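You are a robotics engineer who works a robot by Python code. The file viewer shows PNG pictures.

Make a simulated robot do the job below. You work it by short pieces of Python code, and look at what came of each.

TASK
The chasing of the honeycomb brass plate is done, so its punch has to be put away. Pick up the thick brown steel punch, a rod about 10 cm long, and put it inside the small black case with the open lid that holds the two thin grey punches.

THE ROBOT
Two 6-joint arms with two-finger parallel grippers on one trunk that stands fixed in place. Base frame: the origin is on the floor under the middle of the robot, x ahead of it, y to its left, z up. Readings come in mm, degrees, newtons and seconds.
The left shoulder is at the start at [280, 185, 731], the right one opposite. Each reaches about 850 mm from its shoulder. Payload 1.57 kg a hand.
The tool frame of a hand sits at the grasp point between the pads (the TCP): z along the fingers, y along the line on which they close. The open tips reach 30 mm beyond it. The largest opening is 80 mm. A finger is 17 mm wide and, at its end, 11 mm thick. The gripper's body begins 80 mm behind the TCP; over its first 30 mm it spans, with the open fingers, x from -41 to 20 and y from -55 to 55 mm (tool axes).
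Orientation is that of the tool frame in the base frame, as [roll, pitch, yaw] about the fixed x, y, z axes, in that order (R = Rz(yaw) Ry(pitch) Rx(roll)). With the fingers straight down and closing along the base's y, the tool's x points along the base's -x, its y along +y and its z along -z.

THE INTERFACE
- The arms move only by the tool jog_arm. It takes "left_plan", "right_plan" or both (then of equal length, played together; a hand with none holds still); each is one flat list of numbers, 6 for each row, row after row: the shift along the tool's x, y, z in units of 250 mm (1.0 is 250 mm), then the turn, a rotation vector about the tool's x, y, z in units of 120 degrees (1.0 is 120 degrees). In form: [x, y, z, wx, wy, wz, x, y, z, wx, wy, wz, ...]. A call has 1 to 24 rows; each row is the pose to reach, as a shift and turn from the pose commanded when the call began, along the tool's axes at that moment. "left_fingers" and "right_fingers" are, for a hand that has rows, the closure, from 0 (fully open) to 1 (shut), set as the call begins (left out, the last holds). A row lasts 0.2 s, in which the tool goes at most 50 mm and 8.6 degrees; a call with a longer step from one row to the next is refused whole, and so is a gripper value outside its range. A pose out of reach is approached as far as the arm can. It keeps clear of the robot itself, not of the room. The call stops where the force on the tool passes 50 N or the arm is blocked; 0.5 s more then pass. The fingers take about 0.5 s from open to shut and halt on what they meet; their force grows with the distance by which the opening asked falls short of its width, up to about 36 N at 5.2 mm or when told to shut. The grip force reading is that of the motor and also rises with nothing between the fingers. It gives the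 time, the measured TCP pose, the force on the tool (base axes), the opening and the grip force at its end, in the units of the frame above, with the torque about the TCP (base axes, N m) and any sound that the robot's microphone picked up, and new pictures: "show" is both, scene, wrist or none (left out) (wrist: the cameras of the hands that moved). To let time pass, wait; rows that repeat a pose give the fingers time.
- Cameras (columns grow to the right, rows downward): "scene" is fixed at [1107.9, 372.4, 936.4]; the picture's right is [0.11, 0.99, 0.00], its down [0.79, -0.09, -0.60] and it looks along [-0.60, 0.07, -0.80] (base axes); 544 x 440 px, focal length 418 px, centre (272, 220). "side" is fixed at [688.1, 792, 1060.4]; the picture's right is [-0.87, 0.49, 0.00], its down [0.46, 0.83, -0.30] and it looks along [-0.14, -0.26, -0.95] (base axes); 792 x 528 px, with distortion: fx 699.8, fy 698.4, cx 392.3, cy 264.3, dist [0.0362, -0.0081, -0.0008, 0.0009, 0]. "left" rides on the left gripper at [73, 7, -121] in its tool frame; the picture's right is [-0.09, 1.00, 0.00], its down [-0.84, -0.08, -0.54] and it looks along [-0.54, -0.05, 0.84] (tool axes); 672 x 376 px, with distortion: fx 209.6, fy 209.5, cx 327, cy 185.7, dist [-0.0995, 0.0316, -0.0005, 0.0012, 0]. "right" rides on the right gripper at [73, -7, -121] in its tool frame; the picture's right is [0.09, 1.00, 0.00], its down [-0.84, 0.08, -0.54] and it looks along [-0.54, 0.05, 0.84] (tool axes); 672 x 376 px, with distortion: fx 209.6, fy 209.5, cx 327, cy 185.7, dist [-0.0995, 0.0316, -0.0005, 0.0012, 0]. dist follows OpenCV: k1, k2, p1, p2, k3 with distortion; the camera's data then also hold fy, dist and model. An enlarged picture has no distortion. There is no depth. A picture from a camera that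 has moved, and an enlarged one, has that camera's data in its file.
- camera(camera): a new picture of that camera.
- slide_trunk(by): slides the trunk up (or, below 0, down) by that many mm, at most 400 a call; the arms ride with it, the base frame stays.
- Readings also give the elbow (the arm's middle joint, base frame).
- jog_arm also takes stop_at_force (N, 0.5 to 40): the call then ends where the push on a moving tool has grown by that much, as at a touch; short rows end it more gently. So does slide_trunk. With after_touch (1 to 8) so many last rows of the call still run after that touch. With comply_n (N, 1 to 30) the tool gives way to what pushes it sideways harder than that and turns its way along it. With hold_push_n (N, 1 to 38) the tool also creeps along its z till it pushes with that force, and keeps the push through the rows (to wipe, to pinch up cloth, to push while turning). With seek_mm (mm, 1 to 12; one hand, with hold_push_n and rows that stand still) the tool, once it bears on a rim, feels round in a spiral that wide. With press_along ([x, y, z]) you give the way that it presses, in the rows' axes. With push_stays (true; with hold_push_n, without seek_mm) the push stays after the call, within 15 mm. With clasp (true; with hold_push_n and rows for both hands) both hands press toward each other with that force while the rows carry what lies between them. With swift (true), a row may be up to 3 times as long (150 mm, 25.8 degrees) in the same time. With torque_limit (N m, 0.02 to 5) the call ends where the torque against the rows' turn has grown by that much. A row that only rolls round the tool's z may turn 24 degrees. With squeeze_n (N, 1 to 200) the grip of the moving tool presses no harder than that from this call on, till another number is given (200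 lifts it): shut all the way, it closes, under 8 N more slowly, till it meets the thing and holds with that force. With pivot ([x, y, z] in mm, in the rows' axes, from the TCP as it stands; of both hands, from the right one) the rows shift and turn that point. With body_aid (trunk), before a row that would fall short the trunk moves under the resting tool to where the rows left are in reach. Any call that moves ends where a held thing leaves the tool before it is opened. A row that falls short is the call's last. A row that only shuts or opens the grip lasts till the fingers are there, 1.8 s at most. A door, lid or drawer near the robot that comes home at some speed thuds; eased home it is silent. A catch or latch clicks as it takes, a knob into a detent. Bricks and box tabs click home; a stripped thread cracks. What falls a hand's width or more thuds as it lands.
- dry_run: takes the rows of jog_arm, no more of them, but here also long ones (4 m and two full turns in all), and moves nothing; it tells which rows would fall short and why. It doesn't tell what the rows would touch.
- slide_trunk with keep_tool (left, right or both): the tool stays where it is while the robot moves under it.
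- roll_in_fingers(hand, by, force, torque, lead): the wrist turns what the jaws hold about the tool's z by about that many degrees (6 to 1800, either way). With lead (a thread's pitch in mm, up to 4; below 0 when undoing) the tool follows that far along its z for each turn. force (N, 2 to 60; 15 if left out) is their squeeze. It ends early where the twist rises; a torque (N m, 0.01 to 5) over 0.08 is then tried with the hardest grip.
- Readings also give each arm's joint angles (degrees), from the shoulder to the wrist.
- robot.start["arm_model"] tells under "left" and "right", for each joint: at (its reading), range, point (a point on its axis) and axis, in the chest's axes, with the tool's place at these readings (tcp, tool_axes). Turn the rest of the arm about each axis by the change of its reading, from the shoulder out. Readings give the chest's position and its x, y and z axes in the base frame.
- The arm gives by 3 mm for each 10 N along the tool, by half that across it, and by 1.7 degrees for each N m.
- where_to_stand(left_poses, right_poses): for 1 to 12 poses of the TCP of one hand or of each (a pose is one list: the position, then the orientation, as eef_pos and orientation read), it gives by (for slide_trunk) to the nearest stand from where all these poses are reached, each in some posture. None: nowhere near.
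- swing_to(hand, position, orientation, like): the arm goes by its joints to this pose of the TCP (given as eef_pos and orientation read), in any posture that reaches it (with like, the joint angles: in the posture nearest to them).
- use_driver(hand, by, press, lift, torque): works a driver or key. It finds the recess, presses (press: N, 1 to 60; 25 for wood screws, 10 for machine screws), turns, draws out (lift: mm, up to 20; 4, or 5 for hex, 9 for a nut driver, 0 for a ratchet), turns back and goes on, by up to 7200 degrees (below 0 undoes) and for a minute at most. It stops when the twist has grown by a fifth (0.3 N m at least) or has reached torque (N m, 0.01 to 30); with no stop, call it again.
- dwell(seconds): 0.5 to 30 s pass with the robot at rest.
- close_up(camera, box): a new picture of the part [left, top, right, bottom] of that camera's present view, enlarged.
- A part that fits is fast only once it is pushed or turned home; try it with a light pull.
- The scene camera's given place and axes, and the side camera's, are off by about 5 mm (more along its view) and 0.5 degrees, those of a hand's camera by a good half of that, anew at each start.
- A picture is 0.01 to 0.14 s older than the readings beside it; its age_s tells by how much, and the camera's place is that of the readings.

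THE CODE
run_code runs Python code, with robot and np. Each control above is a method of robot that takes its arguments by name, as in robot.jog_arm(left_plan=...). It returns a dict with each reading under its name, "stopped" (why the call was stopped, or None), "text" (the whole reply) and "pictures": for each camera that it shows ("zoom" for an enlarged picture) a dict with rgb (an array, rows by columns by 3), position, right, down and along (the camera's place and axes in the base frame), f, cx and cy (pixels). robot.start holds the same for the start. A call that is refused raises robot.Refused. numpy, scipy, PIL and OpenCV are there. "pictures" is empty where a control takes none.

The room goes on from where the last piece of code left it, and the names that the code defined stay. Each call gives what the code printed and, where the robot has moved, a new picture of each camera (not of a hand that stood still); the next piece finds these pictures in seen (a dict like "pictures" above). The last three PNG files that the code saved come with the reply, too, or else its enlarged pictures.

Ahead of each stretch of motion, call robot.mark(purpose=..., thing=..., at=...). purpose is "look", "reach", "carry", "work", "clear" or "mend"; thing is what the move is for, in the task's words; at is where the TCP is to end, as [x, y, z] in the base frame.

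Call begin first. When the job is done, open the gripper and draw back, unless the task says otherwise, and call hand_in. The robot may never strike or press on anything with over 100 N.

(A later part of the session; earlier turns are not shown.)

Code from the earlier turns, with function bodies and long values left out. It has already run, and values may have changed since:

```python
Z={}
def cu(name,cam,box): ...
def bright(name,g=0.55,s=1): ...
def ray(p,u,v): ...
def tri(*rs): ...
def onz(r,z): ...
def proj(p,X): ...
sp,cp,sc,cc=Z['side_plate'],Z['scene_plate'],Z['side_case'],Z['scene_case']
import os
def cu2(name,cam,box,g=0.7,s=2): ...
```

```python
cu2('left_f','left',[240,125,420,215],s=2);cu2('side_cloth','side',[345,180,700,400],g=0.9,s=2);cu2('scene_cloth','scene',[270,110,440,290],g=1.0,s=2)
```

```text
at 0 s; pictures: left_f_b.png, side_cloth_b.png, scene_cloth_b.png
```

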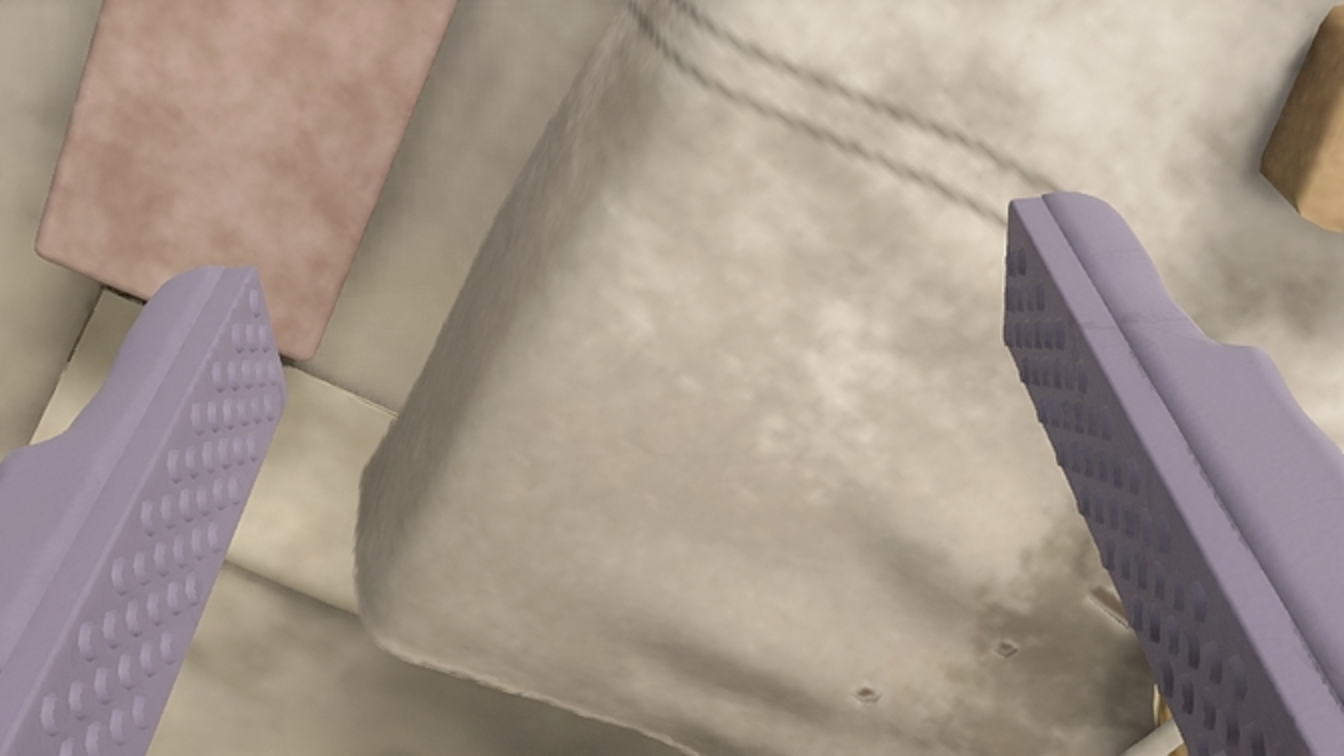

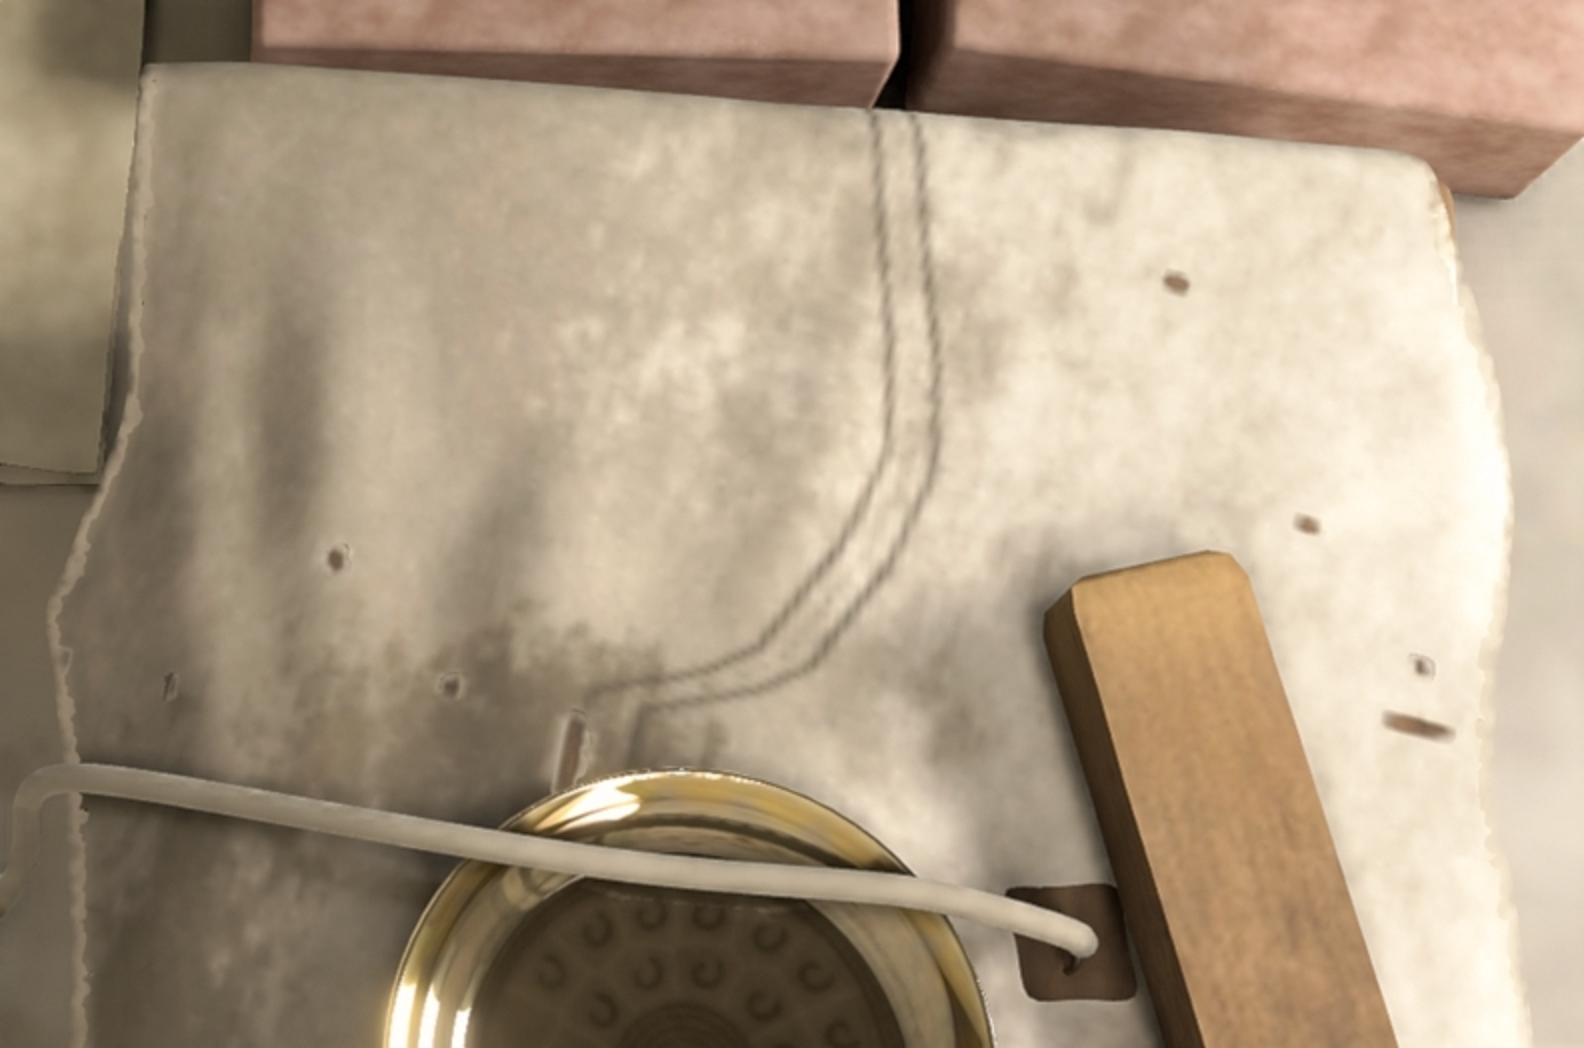

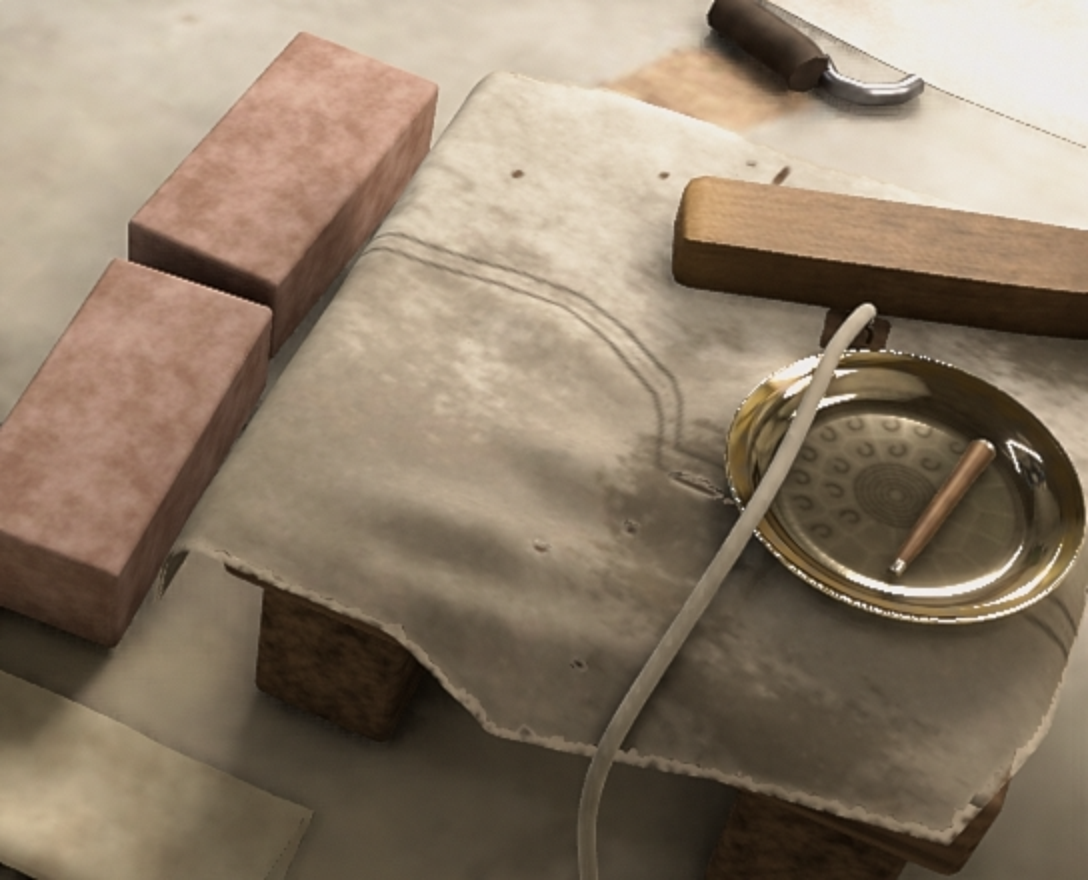

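```python
from scipy.spatial.transform import Rotation as Rot
from scipy.optimize import least_squares
def Rof(o): return Rot.from_euler('xyz',o,degrees=True).as_matrix()
def camof(n): return n.split('_')[0]
def corr(p,c):
    B=np.array([p['right'],p['down'],p['along']]).T
    B2=B@Rot.from_rotvec(np.radians(c[3:6])).as_matrix()
    q=dict(p); q['position']=np.array(p['position'])+B@c[:3]; q['right'],q['down'],q['along']=B2.T
    return q
h=lambda u,v:(u/2,v/2)
OBS={
'tip':[('side_plate',(231,273)),('scene_plate',(253,322))],
'head':[('side_plate',(468,339)),('scene_plate',(350,188)),('left_b',h(608,453))],
'pc':[('side_plate',(358,256)),('scene_plate',(255,239))],
'chisel':[('side_case',h(596,468)),('scene_case',h(364,622))],
'point':[('side_case',h(613,539)),('scene_case',h(438,634)),('left_a',h(468,490))],
'h1':[('side_case',h(954,738)),('scene_case',h(742,395))],
'h2':[('side_case',h(909,807)),('scene_case',h(792,458)),('left_a',h(661,428)),('right_a',h(581,284))],
'latchL':[('side_case',h(853,312)),('scene_case',h(399,222)),('right_a',h(505,247))],
'latchR':[('side_case',h(925,368)),('scene_case',h(482,183)),('right_a',h(551,236))],
'hole1':[('side_cloth',h(336,559)),('scene_cloth',h(541,547)),('left_a',h(953,189))],
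'hole2':[('side_cloth',h(451,686)),('scene_cloth',h(630,527)),('left_a',h(1154,124))],
'hole3':[('side_cloth',h(170,686)),('scene_cloth',h(578,664))],
'hole4':[('side_cloth',h(1177,283)),('scene_cloth',h(517,174))],
'hole5':[('side_cloth',h(1307,524)),('scene_cloth',h(664,175))],
'hole6':[('side_cloth',h(1421,665)),('scene_cloth',h(751,163))],
'cap':[('side_ctx',(297,63)),('scene_ctx',(98,85)),('right_a',h(511,486))],
'stack':[('side_ctx',(309,388)),('scene_ctx',(386,343)),('right_a',h(598,515))],
}
FING=[] # (pic, uv, tcp, R, sx, sy, gap)
def addf(pic,uv,st,hand,sx,sy): FING.append((pic,uv,np.array(st[hand+'_eef_pos']),Rof(st[hand+'_orientation']),sx,sy,st[hand+'_finger_gap']))
S=robot.start
addf('scene_fl',h(706,748),S,'left',-1,1);addf('scene_fl',h(688,706),S,'left',1,1);addf('scene_fl',h(273,771),S,'left',-1,-1)
addf('scene_fr',h(405,777),S,'right',-1,-1);addf('scene_fr',h(425,717),S,'right',1,-1);addf('scene_fr',h(861,745),S,'right',-1,1)
addf('side_f',(172,193),S,'left',-1,-1);addf('side_f',(223,166),S,'left',1,-1);addf('side_f',(356,442),S,'left',-1,1)
addf('left_f',h(256,267),S,'left',1,-1);addf('left_f',h(1011,200),S,'left',1,1);addf('left_f',h(286,400),S,'left',-1,-1);addf('left_f',h(1004,340),S,'left',-1,1)
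CAMS=['scene','side','left','right']
def solve(verbose=True):
    names=list(OBS)
    X0=[tri(*[ray(Z[p],*uv) for p,uv in OBS[n]])[0] for n in names]
    def res(x,det=False):
        C={c:x[6*i:6*i+6] for i,c in enumerate(CAMS)}; w=x[24]; tl=x[25]; X=x[26:].reshape(-1,3)
        Q={}
        def q(p):
            if p not in Q: Q[p]=corr(Z[p],C[camof(p)])
            return Q[p]
        r=[];D={}
        for c in CAMS:
            k=1 if c in('scene','side') else .55
            r+=list(C[c]/(k*np.array([5,5,8,.5,.5,.5])))
        r+=[(w-8)/1.0,(tl-30)/0.7]
        def e(p,uv,P,s):
            d=np.linalg.norm(P-q(p)['position']); z=(P-q(p)['position'])@q(p)['along']
            m=(proj(q(p),P)-uv)*z/Z[p]['f']
            return m,m/(s+0.0006*d)
        for n,P in zip(names,X):
            for p,uv in OBS[n]:
                m,rr=e(p,uv,P,0.3); r+=list(rr); D.setdefault(n,[]).append(round(float(np.linalg.norm(m)),1))
        for p,uv,T,R,sx,sy,g in FING:
            m,rr=e(p,uv,T+R@[sx*w,sy*g/2,tl],0.5); r+=list(rr); D.setdefault('F'+p,[]).append(round(float(np.linalg.norm(m)),1))
        return (C,dict(zip(names,X)),D,w,tl) if det else np.array(r)
    s=least_squares(res,np.r_[np.zeros(24),8,30,np.ravel(X0)],loss='soft_l1',f_scale=2)
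    C,X,D,w,tl=res(s.x,True)
    cov=np.linalg.inv(s.jac.T@s.jac); sd=np.sqrt(np.diag(cov))[26:].reshape(-1,3)
    if verbose:
        for c in C: print(c,C[c].round(2))
        print(w,tl)
        for i,n in enumerate(names): print(n,X[n].round(1),sd[i].round(1),D[n])
        print({k:v for k,v in D.items() if k[0]=='F'})
    return C,X
C,X=solve()
```

```text
scene [-2.59  3.07  2.25  0.73 -0.22 -0.46]
side [ 3.34  4.36  9.79 -0.3  -0.21  0.22]
left [ 1.17  0.32 -1.8   0.07  0.24  0.06]
right [-0.87  0.28  0.02 -0.27 -0.1   0.14]
8.04401760443197 29.925483314933743
tip [588.5 769.5 189.8] [1.4 1.3 2.4] [0.1, 0.1]
head [522.4 834.6 192.6] [1.2 1.4 1.8] [1.1, 1.3, 1.4]
pc [541.  787.9 185.6] [1.4 1.4 2.4] [0.2, 0.2]
chisel [819.5 443.   10.7] [1.6 1.6 3.7] [0.4, 0.4]
point [822.8 457.1   9.7] [1.6 1.6 3. ] [0.1, 0.5, 0.4]
h1 [783.1 523.1  11.4] [1.6 1.6 3.4] [0.0, 0.0]
h2 [796.2 530.7  11.2] [1.5 1.6 2.7] [0.2, 0.2, 0.0, 0.0]
latchL [760.3 455.9  60.1] [1.4 1.4 2.6] [0.5, 0.6, 0.1]
latchR [753.9 472.3  60.1] [1.4 1.4 2.6] [0.3, 0.1, 0.1]
hole1 [550.5 616.9 180.3] [1.1 1.  1.6] [0.4, 0.2, 0.3]
hole2 [539.6 663.5 175.3] [1.1 1.1 1.6] [0.1, 0.8, 0.3]
hole3 [608.4 622.9 166.9] [1.3 1.3 2.3] [0.1, 0.1]
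hole4 [291.1 663.4 173.1] [2.  1.2 2.8] [0.2, 0.2]
hole5 [300.6 742.8 173.9] [2.  1.3 2.9] [0.0, 0.0]
hole6 [296.5 792.6 174.4] [2.1 1.4 3. ] [0.1, 0.1]
cap [766.1 376.9 226.1] [1.2 1.2 2. ] [0.4, 0.2, 0.2]
stack [903.1 573.9  35.4] [1.5 1.9 3. ] [1.5, 1.7, 0.5]
{'Fscene_fl': [0.8, 1.4, 1.1], 'Fscene_fr': [0.4, 0.3, 1.2], 'Fside_f': [0.9, 1.1, 1.1], 'Fleft_f': [0.3, 0.5, 0.6, 0.3]}
at 0 s; pictures: none, as the robot has not moved
```

```python
np.set_printoptions(precision=1,suppress=True)
def K(n): return corr(Z[n],C[camof(n)])
def T(*a): return tri(*[ray(K(n),*uv) for n,uv in a])
for n,a,b in [('rim front left',(428,568),(410,785)),('rim front right',(848,903),(878,525)),('rim back left',(580,383),(297,582)),('rim back right',(996,715),(760,333)),('lid topL',(690,175),(205,335)),('lid topR',(1118,515),(665,95)),('hingeL',(600,377),(300,557)),('hingeR',(1000,703),(742,320))]:
    print(n,*T(('side_case',h(*a)),('scene_case',h(*b))))
print('FL',*T(('side_case',h(424,568)),('scene_case',h(408,788)),('left_a',h(450,571))))
print('FR',*T(('side_case',h(848,908)),('scene_case',h(880,527)),('right_a',h(603,335))))
print('beam top near',*T(('side_cloth',h(1075,590)),('scene_cloth',h(686,240))))
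print('rope end',*T(('side_plate',(636,164)),('scene_plate',(228,44)),('left_b',h(592,150))))
cu2('side_case2','side',[180,290,265,375],g=0.5,s=2)
cu2('scene_case2','scene',[275,335,345,395],g=0.5,s=2)
cu2('side_punch','side',[445,400,545,460],g=0.7,s=2)
```

```text
rim front left [853.4 447.5  19.1] [1.1, 1.1]
rim front right [813.  543.3  18.2] [0.4, 0.4]
rim back left [814.  430.3  21.2] [0.3, 0.3]
rim back right [774.1 526.5  21.8] [0.9, 0.9]
lid topL [776.  416.1  53.6] [0.1, 0.1]
lid topR [735.9 511.7  51.5] [0.4, 0.4]
hingeL [809.9 431.5  22.7] [0.5, 0.5]
hingeR [771.8 524.1  21.7] [0.0, 0.0]
FL [854.  447.2  19.5] [1.1, 1.2, 0.1]
FR [814.3 543.9  21. ] [1.6, 0.6, 1.2]
beam top near [379.1 728.2 201.1] [0.5, 0.5]
rope end [426.3 811.1 188.5] [0.5, 1.5, 1.6]
at 0 s; pictures: side_case2_b.png, scene_case2_b.png, side_punch_b.png
```

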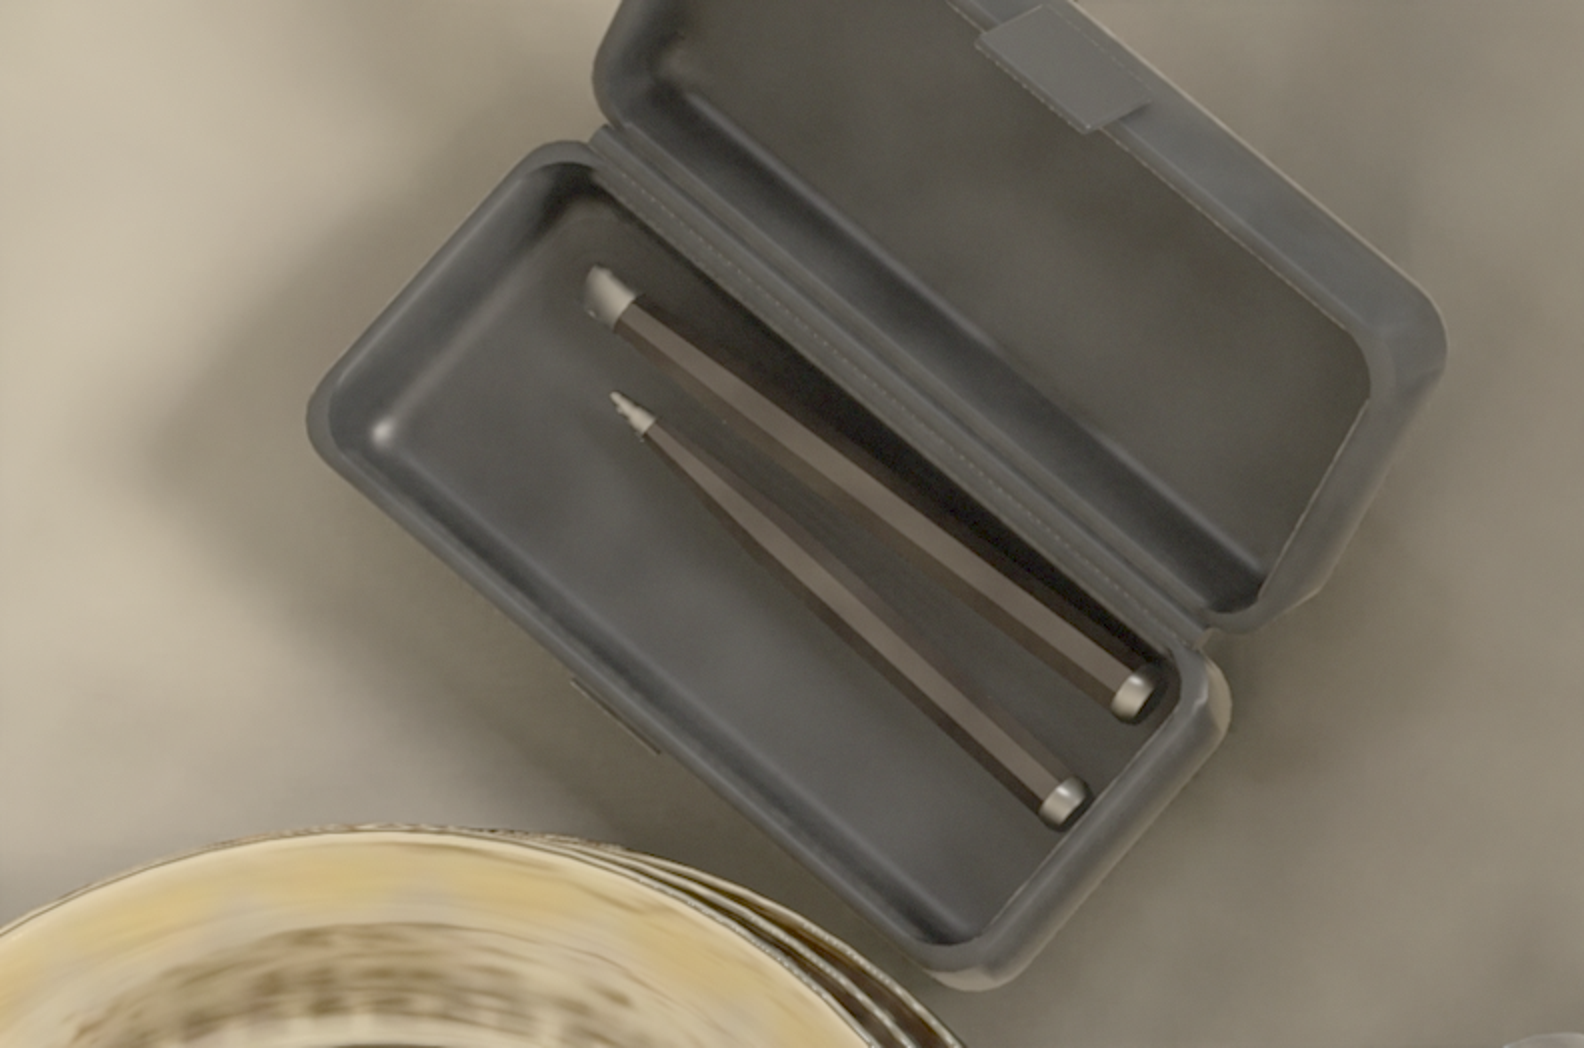

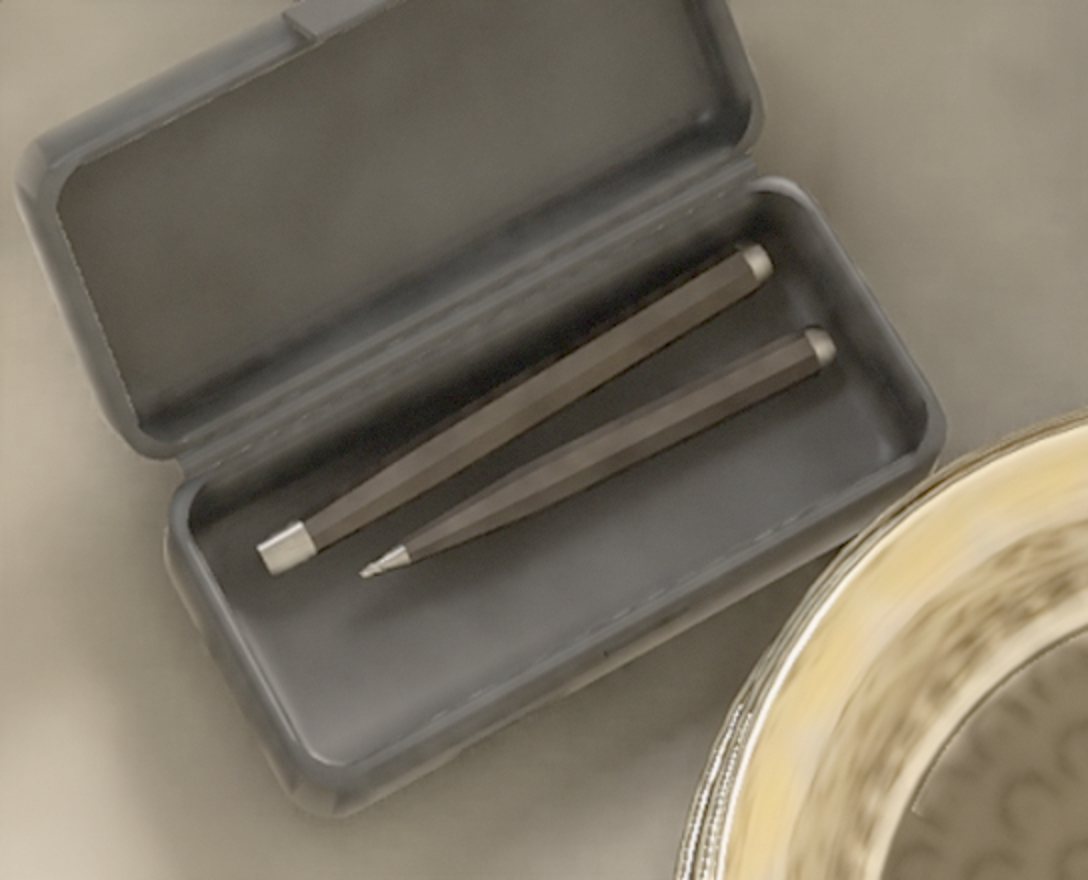

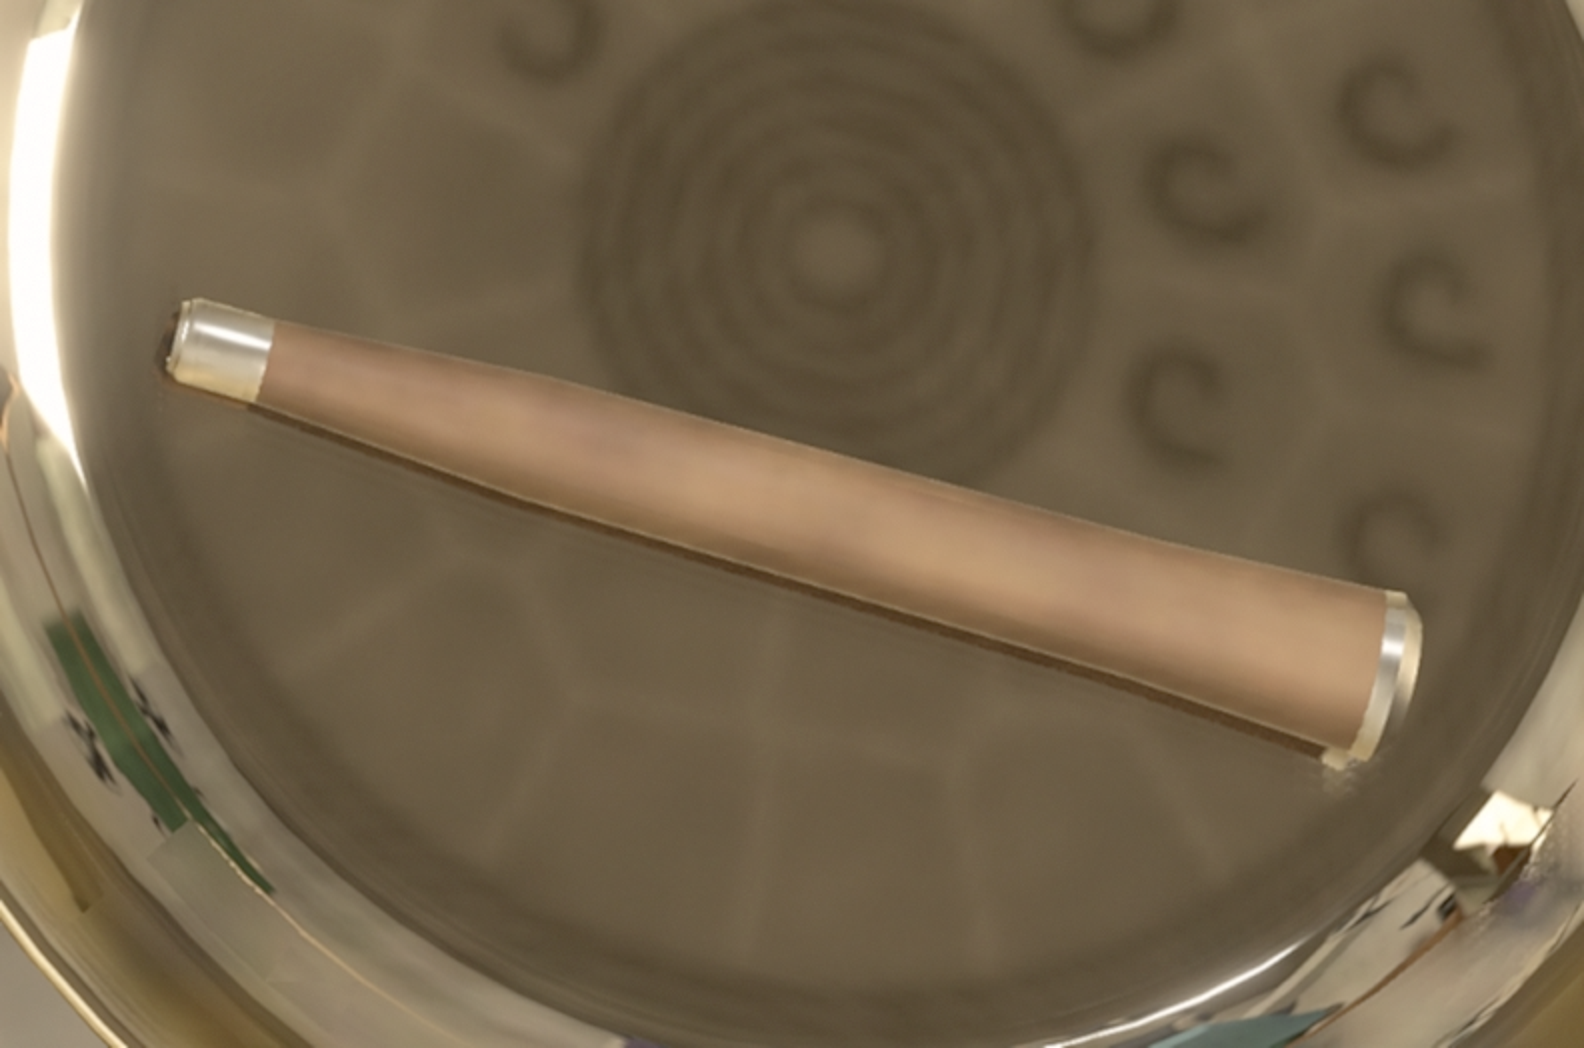

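```python
k=K('side_punch')
P=lambda k,uv,z: onz(ray(k,*h(*uv)),z)
tip=P(k,(175,338),190);head=P(k,(1408,682),192.5)
print(tip,head,np.linalg.norm(tip-head))
for a,b in [((275,321),(255,402)),((560,380),(528,497)),((960,487),(922,617)),((1386,592),(1347,749))]:
    A,B=P(k,a,191),P(k,b,191); print('s',np.linalg.norm((A+B)/2-tip).round(1),'dia',np.linalg.norm(A-B).round(1))
k=K('side_case2');k2=K('scene_case2')
hl,hr=np.array([809.9,431.5,22]),np.array([771.8,524.1,22])
ul=(hr-hl)/np.linalg.norm(hr-hl); uw=np.array([ul[1],-ul[0],0]); o=(hl+hr)/2
print(ul*100,uw*100)
L=lambda p:np.array([(p-o)@ul,(p-o)@uw,p[2]])
for z in (19,21,23):
  print('z',z)
  print(' side left in',[L(P(k,uv,z)) for uv in [(345,378),(520,185)]],'out',[L(P(k,uv,z)) for uv in [(320,385),(520,162)]])
  print(' side right in',[L(P(k,uv,z)) for uv in [(995,922),(1168,720)]])
  print(' side front in',[L(P(k,uv,z)) for uv in [(350,455),(915,932)]],'out',[L(P(k,uv,z)) for uv in [(325,462),(900,948)]])
  print(' side back in',[L(P(k,uv,z)) for uv in [(605,175),(1160,635)]])
  print(' scene left in',[L(P(k2,uv,z)) for uv in [(192,535),(300,742)]])
  print(' scene right in',[L(P(k2,uv,z)) for uv in [(805,210),(925,415)]])
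  print(' scene front in',[L(P(k2,uv,z)) for uv in [(440,716),(800,512)]])
for n in ['chisel','point','h1','h2','latchL','latchR','cap','stack']: print(n,L(X[n]))
```

```text
[588.5 769.1 190. ] [521.2 835.9 192.5] 94.80188787851314
s 7.0 dia 6.2
s 28.6 dia 9.0
s 59.2 dia 10.1
s 91.9 dia 12.0
[-38.   92.5   0. ] [92.5 38.   0. ]
z 19
 side left in [array([-54.8,  40.5,  19. ]), array([-54.6,   9.5,  19. ])] out [array([-56.6,  43.1,  19. ]), array([-56.6,   7.3,  19. ])]
 side right in [array([52.2, 40.7, 19. ]), array([52.2,  9.5, 19. ])]
 side front in [array([-47.8,  47.2,  19. ]), array([45.5, 47.5, 19. ])] out [array([-49.6,  49.7,  19. ]), array([45.4, 50.1, 19. ])]
 side back in [array([-47.3,   2. ,  19. ]), array([44.5,  2.4, 19. ])]
 scene left in [array([-52.7,   6.9,  19. ]), array([-53.4,  40. ,  19. ])]
 scene right in [array([53.6,  8.4, 19. ]), array([52.4, 43.1, 19. ])]
 scene front in [array([-33.7,  46.4,  19. ]), array([28.1, 46.4, 19. ])]
z 21
 side left in [array([-54.1,  40.5,  21. ]), array([-53.9,   9.5,  21. ])] out [array([-55.9,  43. ,  21. ]), array([-55.9,   7.4,  21. ])]
 side right in [array([52.8, 40.7, 21. ]), array([52.8,  9.6, 21. ])]
 side front in [array([-47. ,  47.1,  21. ]), array([46.1, 47.5, 21. ])] out [array([-48.8,  49.6,  21. ]), array([46., 50., 21.])]
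 side back in [array([-46.6,   2.1,  21. ]), array([45.1,  2.4, 21. ])]
 scene left in [array([-53. ,   7.4,  21. ]), array([-53.8,  40.5,  21. ])]
 scene right in [array([53. ,  8.9, 21. ]), array([51.8, 43.6, 21. ])]
 scene front in [array([-34.2,  46.9,  21. ]), array([27.6, 46.8, 21. ])]
z 23
 side left in [array([-53.3,  40.5,  23. ]), array([-53.1,   9.5,  23. ])] out [array([-55.1,  43. ,  23. ]), array([-55.1,   7.4,  23. ])]
 side right in [array([53.3, 40.6, 23. ]), array([53.3,  9.6, 23. ])]
 side front in [array([-46.3,  47.1,  23. ]), array([46.6, 47.4, 23. ])] out [array([-48.1,  49.6,  23. ]), array([46.5, 50. , 23. ])]
 side back in [array([-45.8,   2.1,  23. ]), array([45.7,  2.5, 23. ])]
 scene left in [array([-53.4,   8. ,  23. ]), array([-54.2,  40.9,  23. ])]
 scene right in [array([52.4,  9.4, 23. ]), array([51.2, 44. , 23. ])]
 scene front in [array([-34.6,  47.3,  23. ]), array([27. , 47.3, 23. ])]
chisel [-43.1  13.3  10.7]
point [-31.3  21.7   9.7]
h1 [44.8 10.  11.4]
h2 [46.8 25.1 11.2]
latchL [ -8.6 -36.5  60.1]
latchR [  9.  -36.2  60.1]
cap [-83.9 -61.3 226.1]
stack [ 46.2 140.4  35.4]
at 0 s; pictures: none, as the robot has not moved
```

```python
import cv2
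# plate rim circle fit
rimS=[(152,260),(165,190),(205,112),(300,52),(360,45),(430,60),(500,103),(560,185),(576,270),(560,350),(510,420),(440,463),(370,474),(290,455),(220,405),(168,330)]
rimC=[(77,195),(90,148),(130,108),(230,85),(300,97),(370,130),(425,180),(455,240),(450,300),(415,348),(360,371),(300,375),(230,362),(170,335),(120,295),(85,240)]
def rr(x):
    c=x[:3];n=np.array([x[3],x[4],1]);n/=np.linalg.norm(n);r=[]
    for nm,pts in(('side_plate',rimS),('scene_plate',rimC)):
        for uv in pts:
            o_,d=ray(K(nm),*uv);p=o_+d*((c-o_)@n)/(d@n);r.append(np.linalg.norm(p-c)-x[5])
    return r
s=least_squares(rr,[541,788,200,0,0,85]);print(s.x[:3],np.degrees(s.x[3:5]),s.x[5],np.std(s.fun))
AM=robot.start['arm_model']['left']
def fk(q,full=False):
    R=np.eye(3);t=np.zeros(3);pts=[]
    for i in range(7):
        a=np.array(AM['axis'][i]);p=np.array(AM['point'][i]);pts.append(R@p+t)
        if np.linalg.norm(a)<.5: continue
        Ri=Rot.from_rotvec(a/np.linalg.norm(a)*np.radians(q[i]-AM['at'][i])).as_matrix()
        t=R@(p-Ri@p)+t;R=R@Ri
    out=(R@np.array(AM['tcp'])+t,R@np.array(AM['tool_axes']).T)
    return out+(pts,) if full else out
idx=[0,1,3,4,5,6];rg=np.array(AM['range'])[idx]
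def ik(P,R,zs,q0):
    ch=np.array([280,.5,zs])
    def f(x):
        q=np.zeros(7);q[idx]=x;p,r=fk(q)
        return np.r_[p+ch-P,200*Rot.from_matrix(r@R.T).as_rotvec()]
    s=least_squares(f,np.clip(np.array(q0)[idx],rg[:,0]+.1,rg[:,1]-.1),bounds=(rg[:,0],rg[:,1]))
    q=np.zeros(7);q[idx]=s.x;return q,np.linalg.norm(s.fun)
def pose(c,head_dir,phi,th,d=3.5):
    # c: point on the punch axis; head_dir: unit tip->head; phi: lean toward the tip; th: lean toward the robot
    a=np.array(head_dir,float);a/=np.linalg.norm(a)
    dn=np.array([0,0,-1.]);dn-=a*(dn@a);dn/=np.linalg.norm(dn)
    side=np.cross(dn,a)
    if side[:2]@(c[:2]-[280,185])<0: side=-side
    n=np.cos(np.radians(th))*dn+np.sin(np.radians(th))*side
    z=np.cos(np.radians(phi))*n+np.sin(np.radians(phi))*a
    x=np.cos(np.radians(phi))*a-np.sin(np.radians(phi))*n
    R=np.array([x,np.cross(z,x),z]).T
    return c-z*(30-d),R
ax=(head-tip);ax[2]=0;ax/=np.linalg.norm(ax)
for phi in (20,25,30,35):
  for th in (3,5,7,9):
    c=tip+ax*58;c[2]=191
    Pg,Rg=pose(c,ax,phi,th,0)
    q,e=ik(Pg,Rg,411,[57,70,0,40,20,70,-100]);pts=fk(q,True)[2]
    print('grasp',phi,th,q,round(e,1),np.linalg.norm(pts[5]-pts[1]).round(1),robot.where_to_stand(left_poses=[list(Pg)+list(Rot.from_matrix(Rg).as_euler('xyz',degrees=True))]).get('by'))
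for phi in (20,25,30,35):
  for th in (12,15,18):
    c=o-ul*10+uw*36;c[2]=23
    Pp,Rp=pose(c,-ul,phi,th,0)
    q,e=ik(Pp,Rp,411,[41,90,0,40,-20,70,70]);pts=fk(q,True)[2]
    print('place',phi,th,q,round(e,1),np.linalg.norm(pts[5]-pts[1]).round(1),robot.where_to_stand(left_poses=[list(Pp)+list(Rot.from_matrix(Rp).as_euler('xyz',degrees=True))]).get('by'))
```

```text
[540.6 788.8 196.6] [1.1 0.3] 81.610776824216 0.5492319801361043
grasp 20 3 [  60.    82.2    0.    13.1  -19.1   74.9 -101.2] 10.9 624.2 None
grasp 20 5 [  60.2   82.2    0.    13.1  -18.7   74.1 -100.8] 5.5 624.2 None
grasp 20 7 [  60.4   82.2    0.    13.1  -18.3   73.4 -100.4] 0.2 624.2 None
grasp 20 9 [ 60.6  73.8   0.   31.3 -19.2  62.3 -96.7] 0.0 616.4 None
grasp 25 3 [ 58.2  83.    0.   13.1 -24.5  74.7 -98. ] 7.8 624.2 None
grasp 25 5 [ 58.3  83.    0.   13.1 -24.1  74.  -97.4] 2.6 624.2 None
grasp 25 7 [ 58.5  76.9   0.   26.1 -24.9  66.3 -93.7] 0.0 620.2 None
grasp 25 9 [ 58.7  72.6   0.   35.5 -25.9  59.9 -90.7] 0.0 612.4 None
grasp 30 3 [ 56.4  83.9   0.   13.1 -29.9  74.6 -94.8] 5.3 624.2 None
grasp 30 5 [ 56.5  83.9   0.   13.1 -29.6  73.9 -93.9] 0.3 624.2 None
grasp 30 7 [ 56.7  75.8   0.   30.4 -31.4  64.2 -88.1] 0.0 617.1 None
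grasp 30 9 [ 56.8  72.4   0.   38.  -32.7  59.  -84.7] 0.0 609.6 None
grasp 35 3 [ 54.7  84.9   0.   13.1 -35.3  74.7 -91.5] 3.6 624.2 None
grasp 35 5 [ 54.8  80.8   0.   21.9 -36.1  70.  -87.5] 0.0 622.3 None
grasp 35 7 [ 54.9  75.9   0.   32.6 -37.7  63.7 -82.7] 0.0 615.2 None
grasp 35 9 [ 55.1  72.9   0.   39.2 -39.2  59.2 -78.9] 0.0 608.1 None
place 20 12 [37.4 86.9  0.  37.8 28.6 52.8 55.9] 0.0 609.8 None
place 20 15 [37.7 83.7  0.  45.7 32.9 46.6 49.9] 0.0 599.2 None
place 20 18 [38.  81.5  0.  51.8 38.  41.5 43.3] 0.0 589.0 None
place 25 12 [39.3 92.1  0.  27.8 31.8 60.6 54.4] 0.0 619.1 None
place 25 15 [39.6 87.6  0.  38.5 36.1 53.4 47.6] 0.0 609.0 None
place 25 18 [39.9 84.9  0.  45.6 40.8 48.3 40.9] 0.0 599.3 None
place 30 12 [41.  99.8  0.  13.1 34.5 69.4 55.3] 3.6 624.2 None
place 30 15 [41.3 94.   0.  26.3 38.  62.3 48. ] 0.0 620.1 None
place 30 18 [41.7 89.7  0.  36.8 42.5 56.  40.5] 0.0 611.0 None
place 35 12 [ 42.5 100.7   0.   13.1  38.8  70.8  52.2] 11.4 624.2 None
place 35 15 [ 42.9 101.1   0.   13.1  40.3  70.1  49.4] 5.5 624.2 None
place 35 18 [43.3 99.7  0.  16.9 42.5 67.8 45.1] 0.0 623.8 None
at 0 s; pictures: scene, side
```

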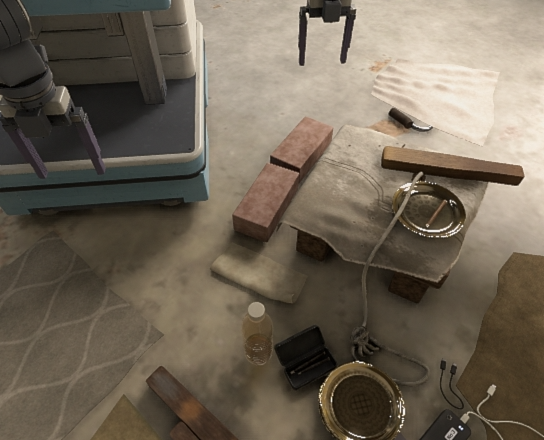

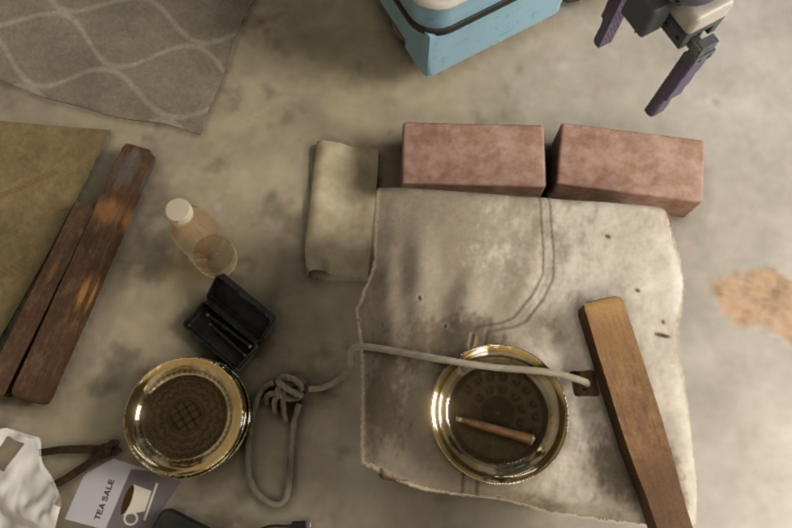

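```python
E=lambda R:[float(v) for v in Rot.from_matrix(R).as_euler('xyz',degrees=True)]
def wts(*ps):
    return robot.where_to_stand(left_poses=[[float(v) for v in P]+E(R) for P,R in ps])
cg=tip+ax*58;cg[2]=191
cpl=o-ul*10+uw*36;cpl[2]=23
print(wts(pose(cg,ax,30,9,0)))
for phi,th in [(30,5),(30,6),(30,7),(30,9),(30,12),(30,15),(30,20),(0,20),(0,25),(35,5),(35,7),(40,5),(45,5)]:
    print('g',phi,th,wts(pose(cg,ax,phi,th,0))['text'])
for phi,th in [(20,15),(25,15),(30,15),(30,18),(0,15)]:
    print('p',phi,th,wts(pose(cpl,-ul,phi,th,0))['text'])
```

```text
{'stopped': None, 'text': 'by: None', 'by': None, 'pictures': {}}
g 30 5 by: None
g 30 6 by: None
g 30 7 by: None
g 30 9 by: None
g 30 12 by: None
g 30 15 by: -300.0
g 30 20 by: -300.0
g 0 20 by: None
g 0 25 by: -300.0
g 35 5 by: None
g 35 7 by: None
g 40 5 by: None
g 45 5 by: None
p 20 15 by: None
p 25 15 by: None
p 30 15 by: None
p 30 18 by: None
p 0 15 by: -300.0
at 0 s; pictures: scene, side
```

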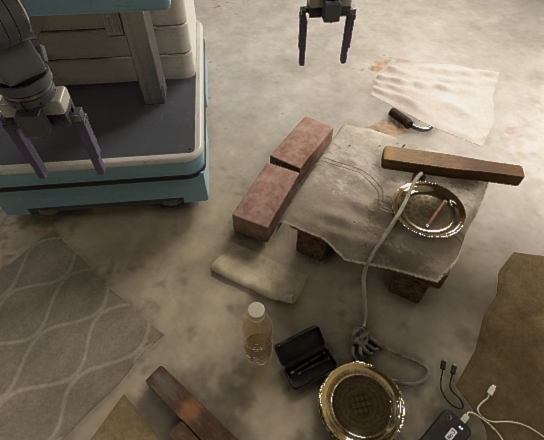

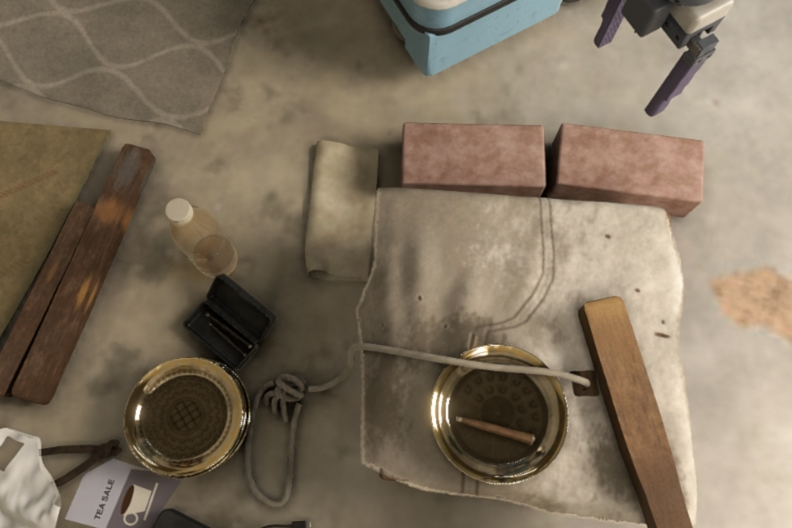

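```python
CP=np.array(S['left_eef_pos']);CR=Rof(S['left_orientation'])
def rows(poses,P0=None,R0=None):
    P0=CP if P0 is None else P0;R0=CR if R0 is None else R0
    out=[]
    for P,R in poses:
        out+=list(R0.T@(P-P0)/250)+list(np.degrees(Rot.from_matrix(R0.T@R).as_rotvec())/120)
    return [float(v) for v in out]
up=np.array([0,0,320.])
for phi,th in [(30,3),(30,5),(30,6),(30,7),(30,9),(30,12),(35,5),(40,5)]:
    P,R=pose(cg,ax,phi,th,0)
    print('g',phi,th,robot.dry_run(left_plan=rows([(P+up,R)]))['text'])
```

```text
g 30 3 left hand would fall short: row 1 (row 1: the arm is stretched; short by 10.0 mm and 1.0 degrees; no clear posture reaches the last pose from here; it does with the tool turned by [9.0, -9.0, -8.0] degrees about the base axes; with body_aid the robot looks for a place from which the rows are in reach)
g 30 5 every row is in reach
g 30 6 every row is in reach
g 30 7 every row is in reach
g 30 9 every row is in reach
g 30 12 every row is in reach
g 35 5 every row is in reach
g 40 5 every row is in reach
at 0 s; pictures: scene, side
```

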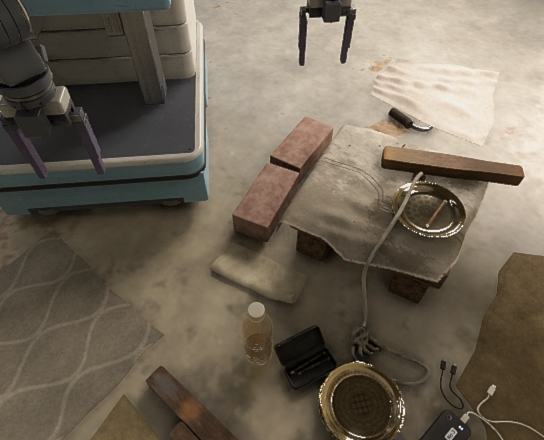

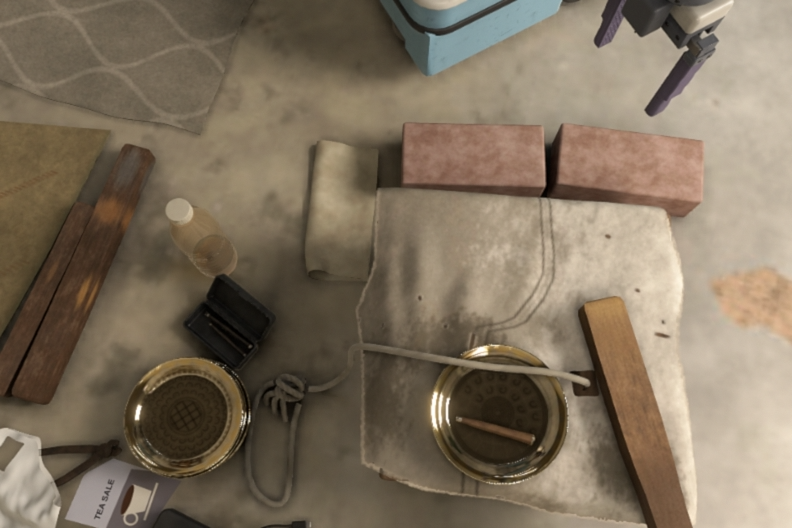

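```python
def rz(v,deg): return Rot.from_euler('z',deg,degrees=True).apply(v)
cg=tip+ax*62;cg[2]=192
for psi in (0,-3):
    Pg,Rg=pose(cg,rz(ax,psi),30,5.5,0)
    q,e=ik(Pg,Rg,411,[57,70,0,40,20,70,-100]);pts=fk(q,True)[2];print(psi,q,np.linalg.norm(pts[5]-pts[1]))
Ppre=Pg-Rg[:,2]*50
print(Pg,Ppre,E(Rg))
def line(P0,R0,P1,R1,n):
    rv=Rot.from_matrix(R0.T@R1).as_rotvec();out=[]
    for i in range(1,n+1):
        t=i/n;t=t*t*(3-2*t)
        out.append((P0+(P1-P0)*t,R0@Rot.from_rotvec(rv*t).as_matrix()))
    return out
def brief(r):
    for k in ['stopped','t','left_eef_pos','left_orientation','left_contact_force','left_torque','left_finger_gap','left_grip_force','left_joint angles','chest position']: print(k,r.get(k))
def go(poses,**kw):
    global CP,CR,last
    r=robot.jog_arm(left_plan=rows(poses),**kw);last=r
    if r['stopped'] is None: CP,CR=poses[-1][0].copy(),poses[-1][1].copy()
    else: CP,CR=np.array(r['left_eef_pos']),Rof(r['left_orientation'])
    print(r['text']);return r
robot.mark(purpose='reach',thing='thick brown steel punch',at=[float(v) for v in Pg])
r=robot.slide_trunk(by=-320,keep_tool='left');print(r['text']);last=r
path=line(CP,CR,Ppre,Rg,13)
print(robot.dry_run(left_plan=rows(path+[(Pg,Rg)]))['text'])
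```

```text
0 [ 56.9  81.3   0.   18.3 -30.   71.  -92.7] 623.5194560998531
-3 [ 57.2  75.8   0.   30.2 -30.9  64.  -92.2] 617.278686106314
[552.7 800.  217.9] [566.5 778.7 261. ] [173.6556255009723, -29.84782396427472, 135.3828879919404]
t: 5.2
left_eef_pos: [287.4, 565.7, 449.7]
left_orientation: [-180.0, 0.1, -179.9]
left_contact_force: [-0.6, -1.0, 0.9]
left_torque: [-0.01, -0.03, -0.03]
left_finger_gap: 79.9
left_grip_force: 0.0
left_joint angles: [88.8, 10.0, 0.0, 97.6, 0.0, 72.3, -88.8]
left_elbow: [282.9, 280.7, 729.1]
right_eef_pos: [602.1, 97.0, 153.0]
right_orientation: [-180.0, 0.0, -180.0]
right_contact_force: [-0.1, -0.2, -0.4]
right_torque: [0.01, 0.0, 0.01]
right_finger_gap: 80.1
right_grip_force: 0.0
right_joint angles: [-41.3, 45.3, 0.0, 106.5, 0.0, 28.2, 41.3]
right_elbow: [473.9, -13.3, 619.0]
trunk travel left (down, up): [-6.0, 984.0]
chest position: [280.1, -0.8, 411.9]
chest axes: [[1.0, 0.0, -0.0001], [0.0, 1.0, -0.0001], [0.0001, 0.0001, 1.0]]
every row is in reach
at 5 s; pictures: scene, right, side
```

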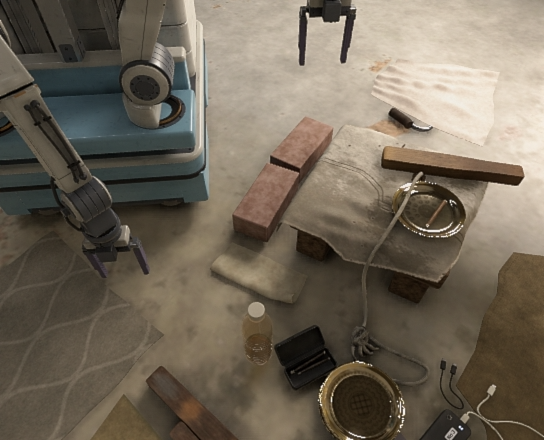

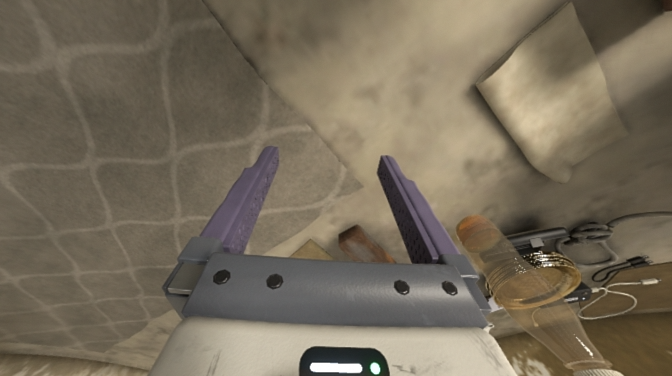

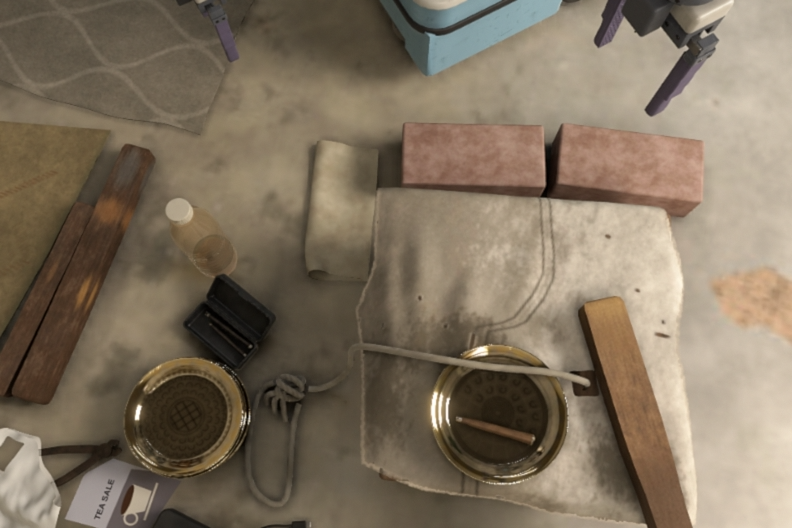

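```python
Ppre=Pg-Rg[:,2]*38
r=go(line(CP,CR,Ppre,Rg,13),left_fingers=1-19/80);S1=r
print(CP,E(CR))
cu2('side_pre','side',[420,360,560,470],g=0.7,s=2);cu2('scene_pre','scene',[390,170,470,240],g=0.7,s=2);cu2('left_pre','left',[250,60,400,200],g=0.7,s=2)
```

```text
t: 8.4
left_eef_pos: [564.4, 782.1, 251.5]
left_orientation: [173.9, -29.9, 135.2]
left_contact_force: [0.5, -0.2, 0.7]
left_torque: [-0.02, -0.04, 0.0]
left_finger_gap: 19.5
left_grip_force: 0.0
left_joint angles: [55.4, 69.6, 0.0, 36.8, -31.2, 64.7, -90.3]
left_elbow: [463.5, 448.2, 491.6]
right_eef_pos: [601.1, 97.1, 152.4]
right_orientation: [-180.0, 0.0, -180.0]
right_contact_force: [0.0, -1.0, 0.0]
right_torque: [-0.01, -0.01, -0.01]
right_finger_gap: 80.1
right_grip_force: 0.0
right_joint angles: [-41.3, 45.4, 0.0, 106.4, 0.0, 28.1, 41.3]
right_elbow: [473.1, -11.3, 616.0]
left joints allow a turn about the tool's z of: [80.0, -260.0]
trunk travel left (down, up): [-6.0, 984.0]
chest position: [280.1, -0.7, 411.9]
chest axes: [[1.0, 0.0, -0.0001], [0.0, 1.0, -0.0001], [0.0001, 0.0001, 1.0]]
[563.2 783.8 250.6] [173.6556255009723, -29.84782396427472, 135.3828879919404]
at 8 s; pictures: scene, left, side, side_pre_b.png, scene_pre_b.png, left_pre_b.png
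```

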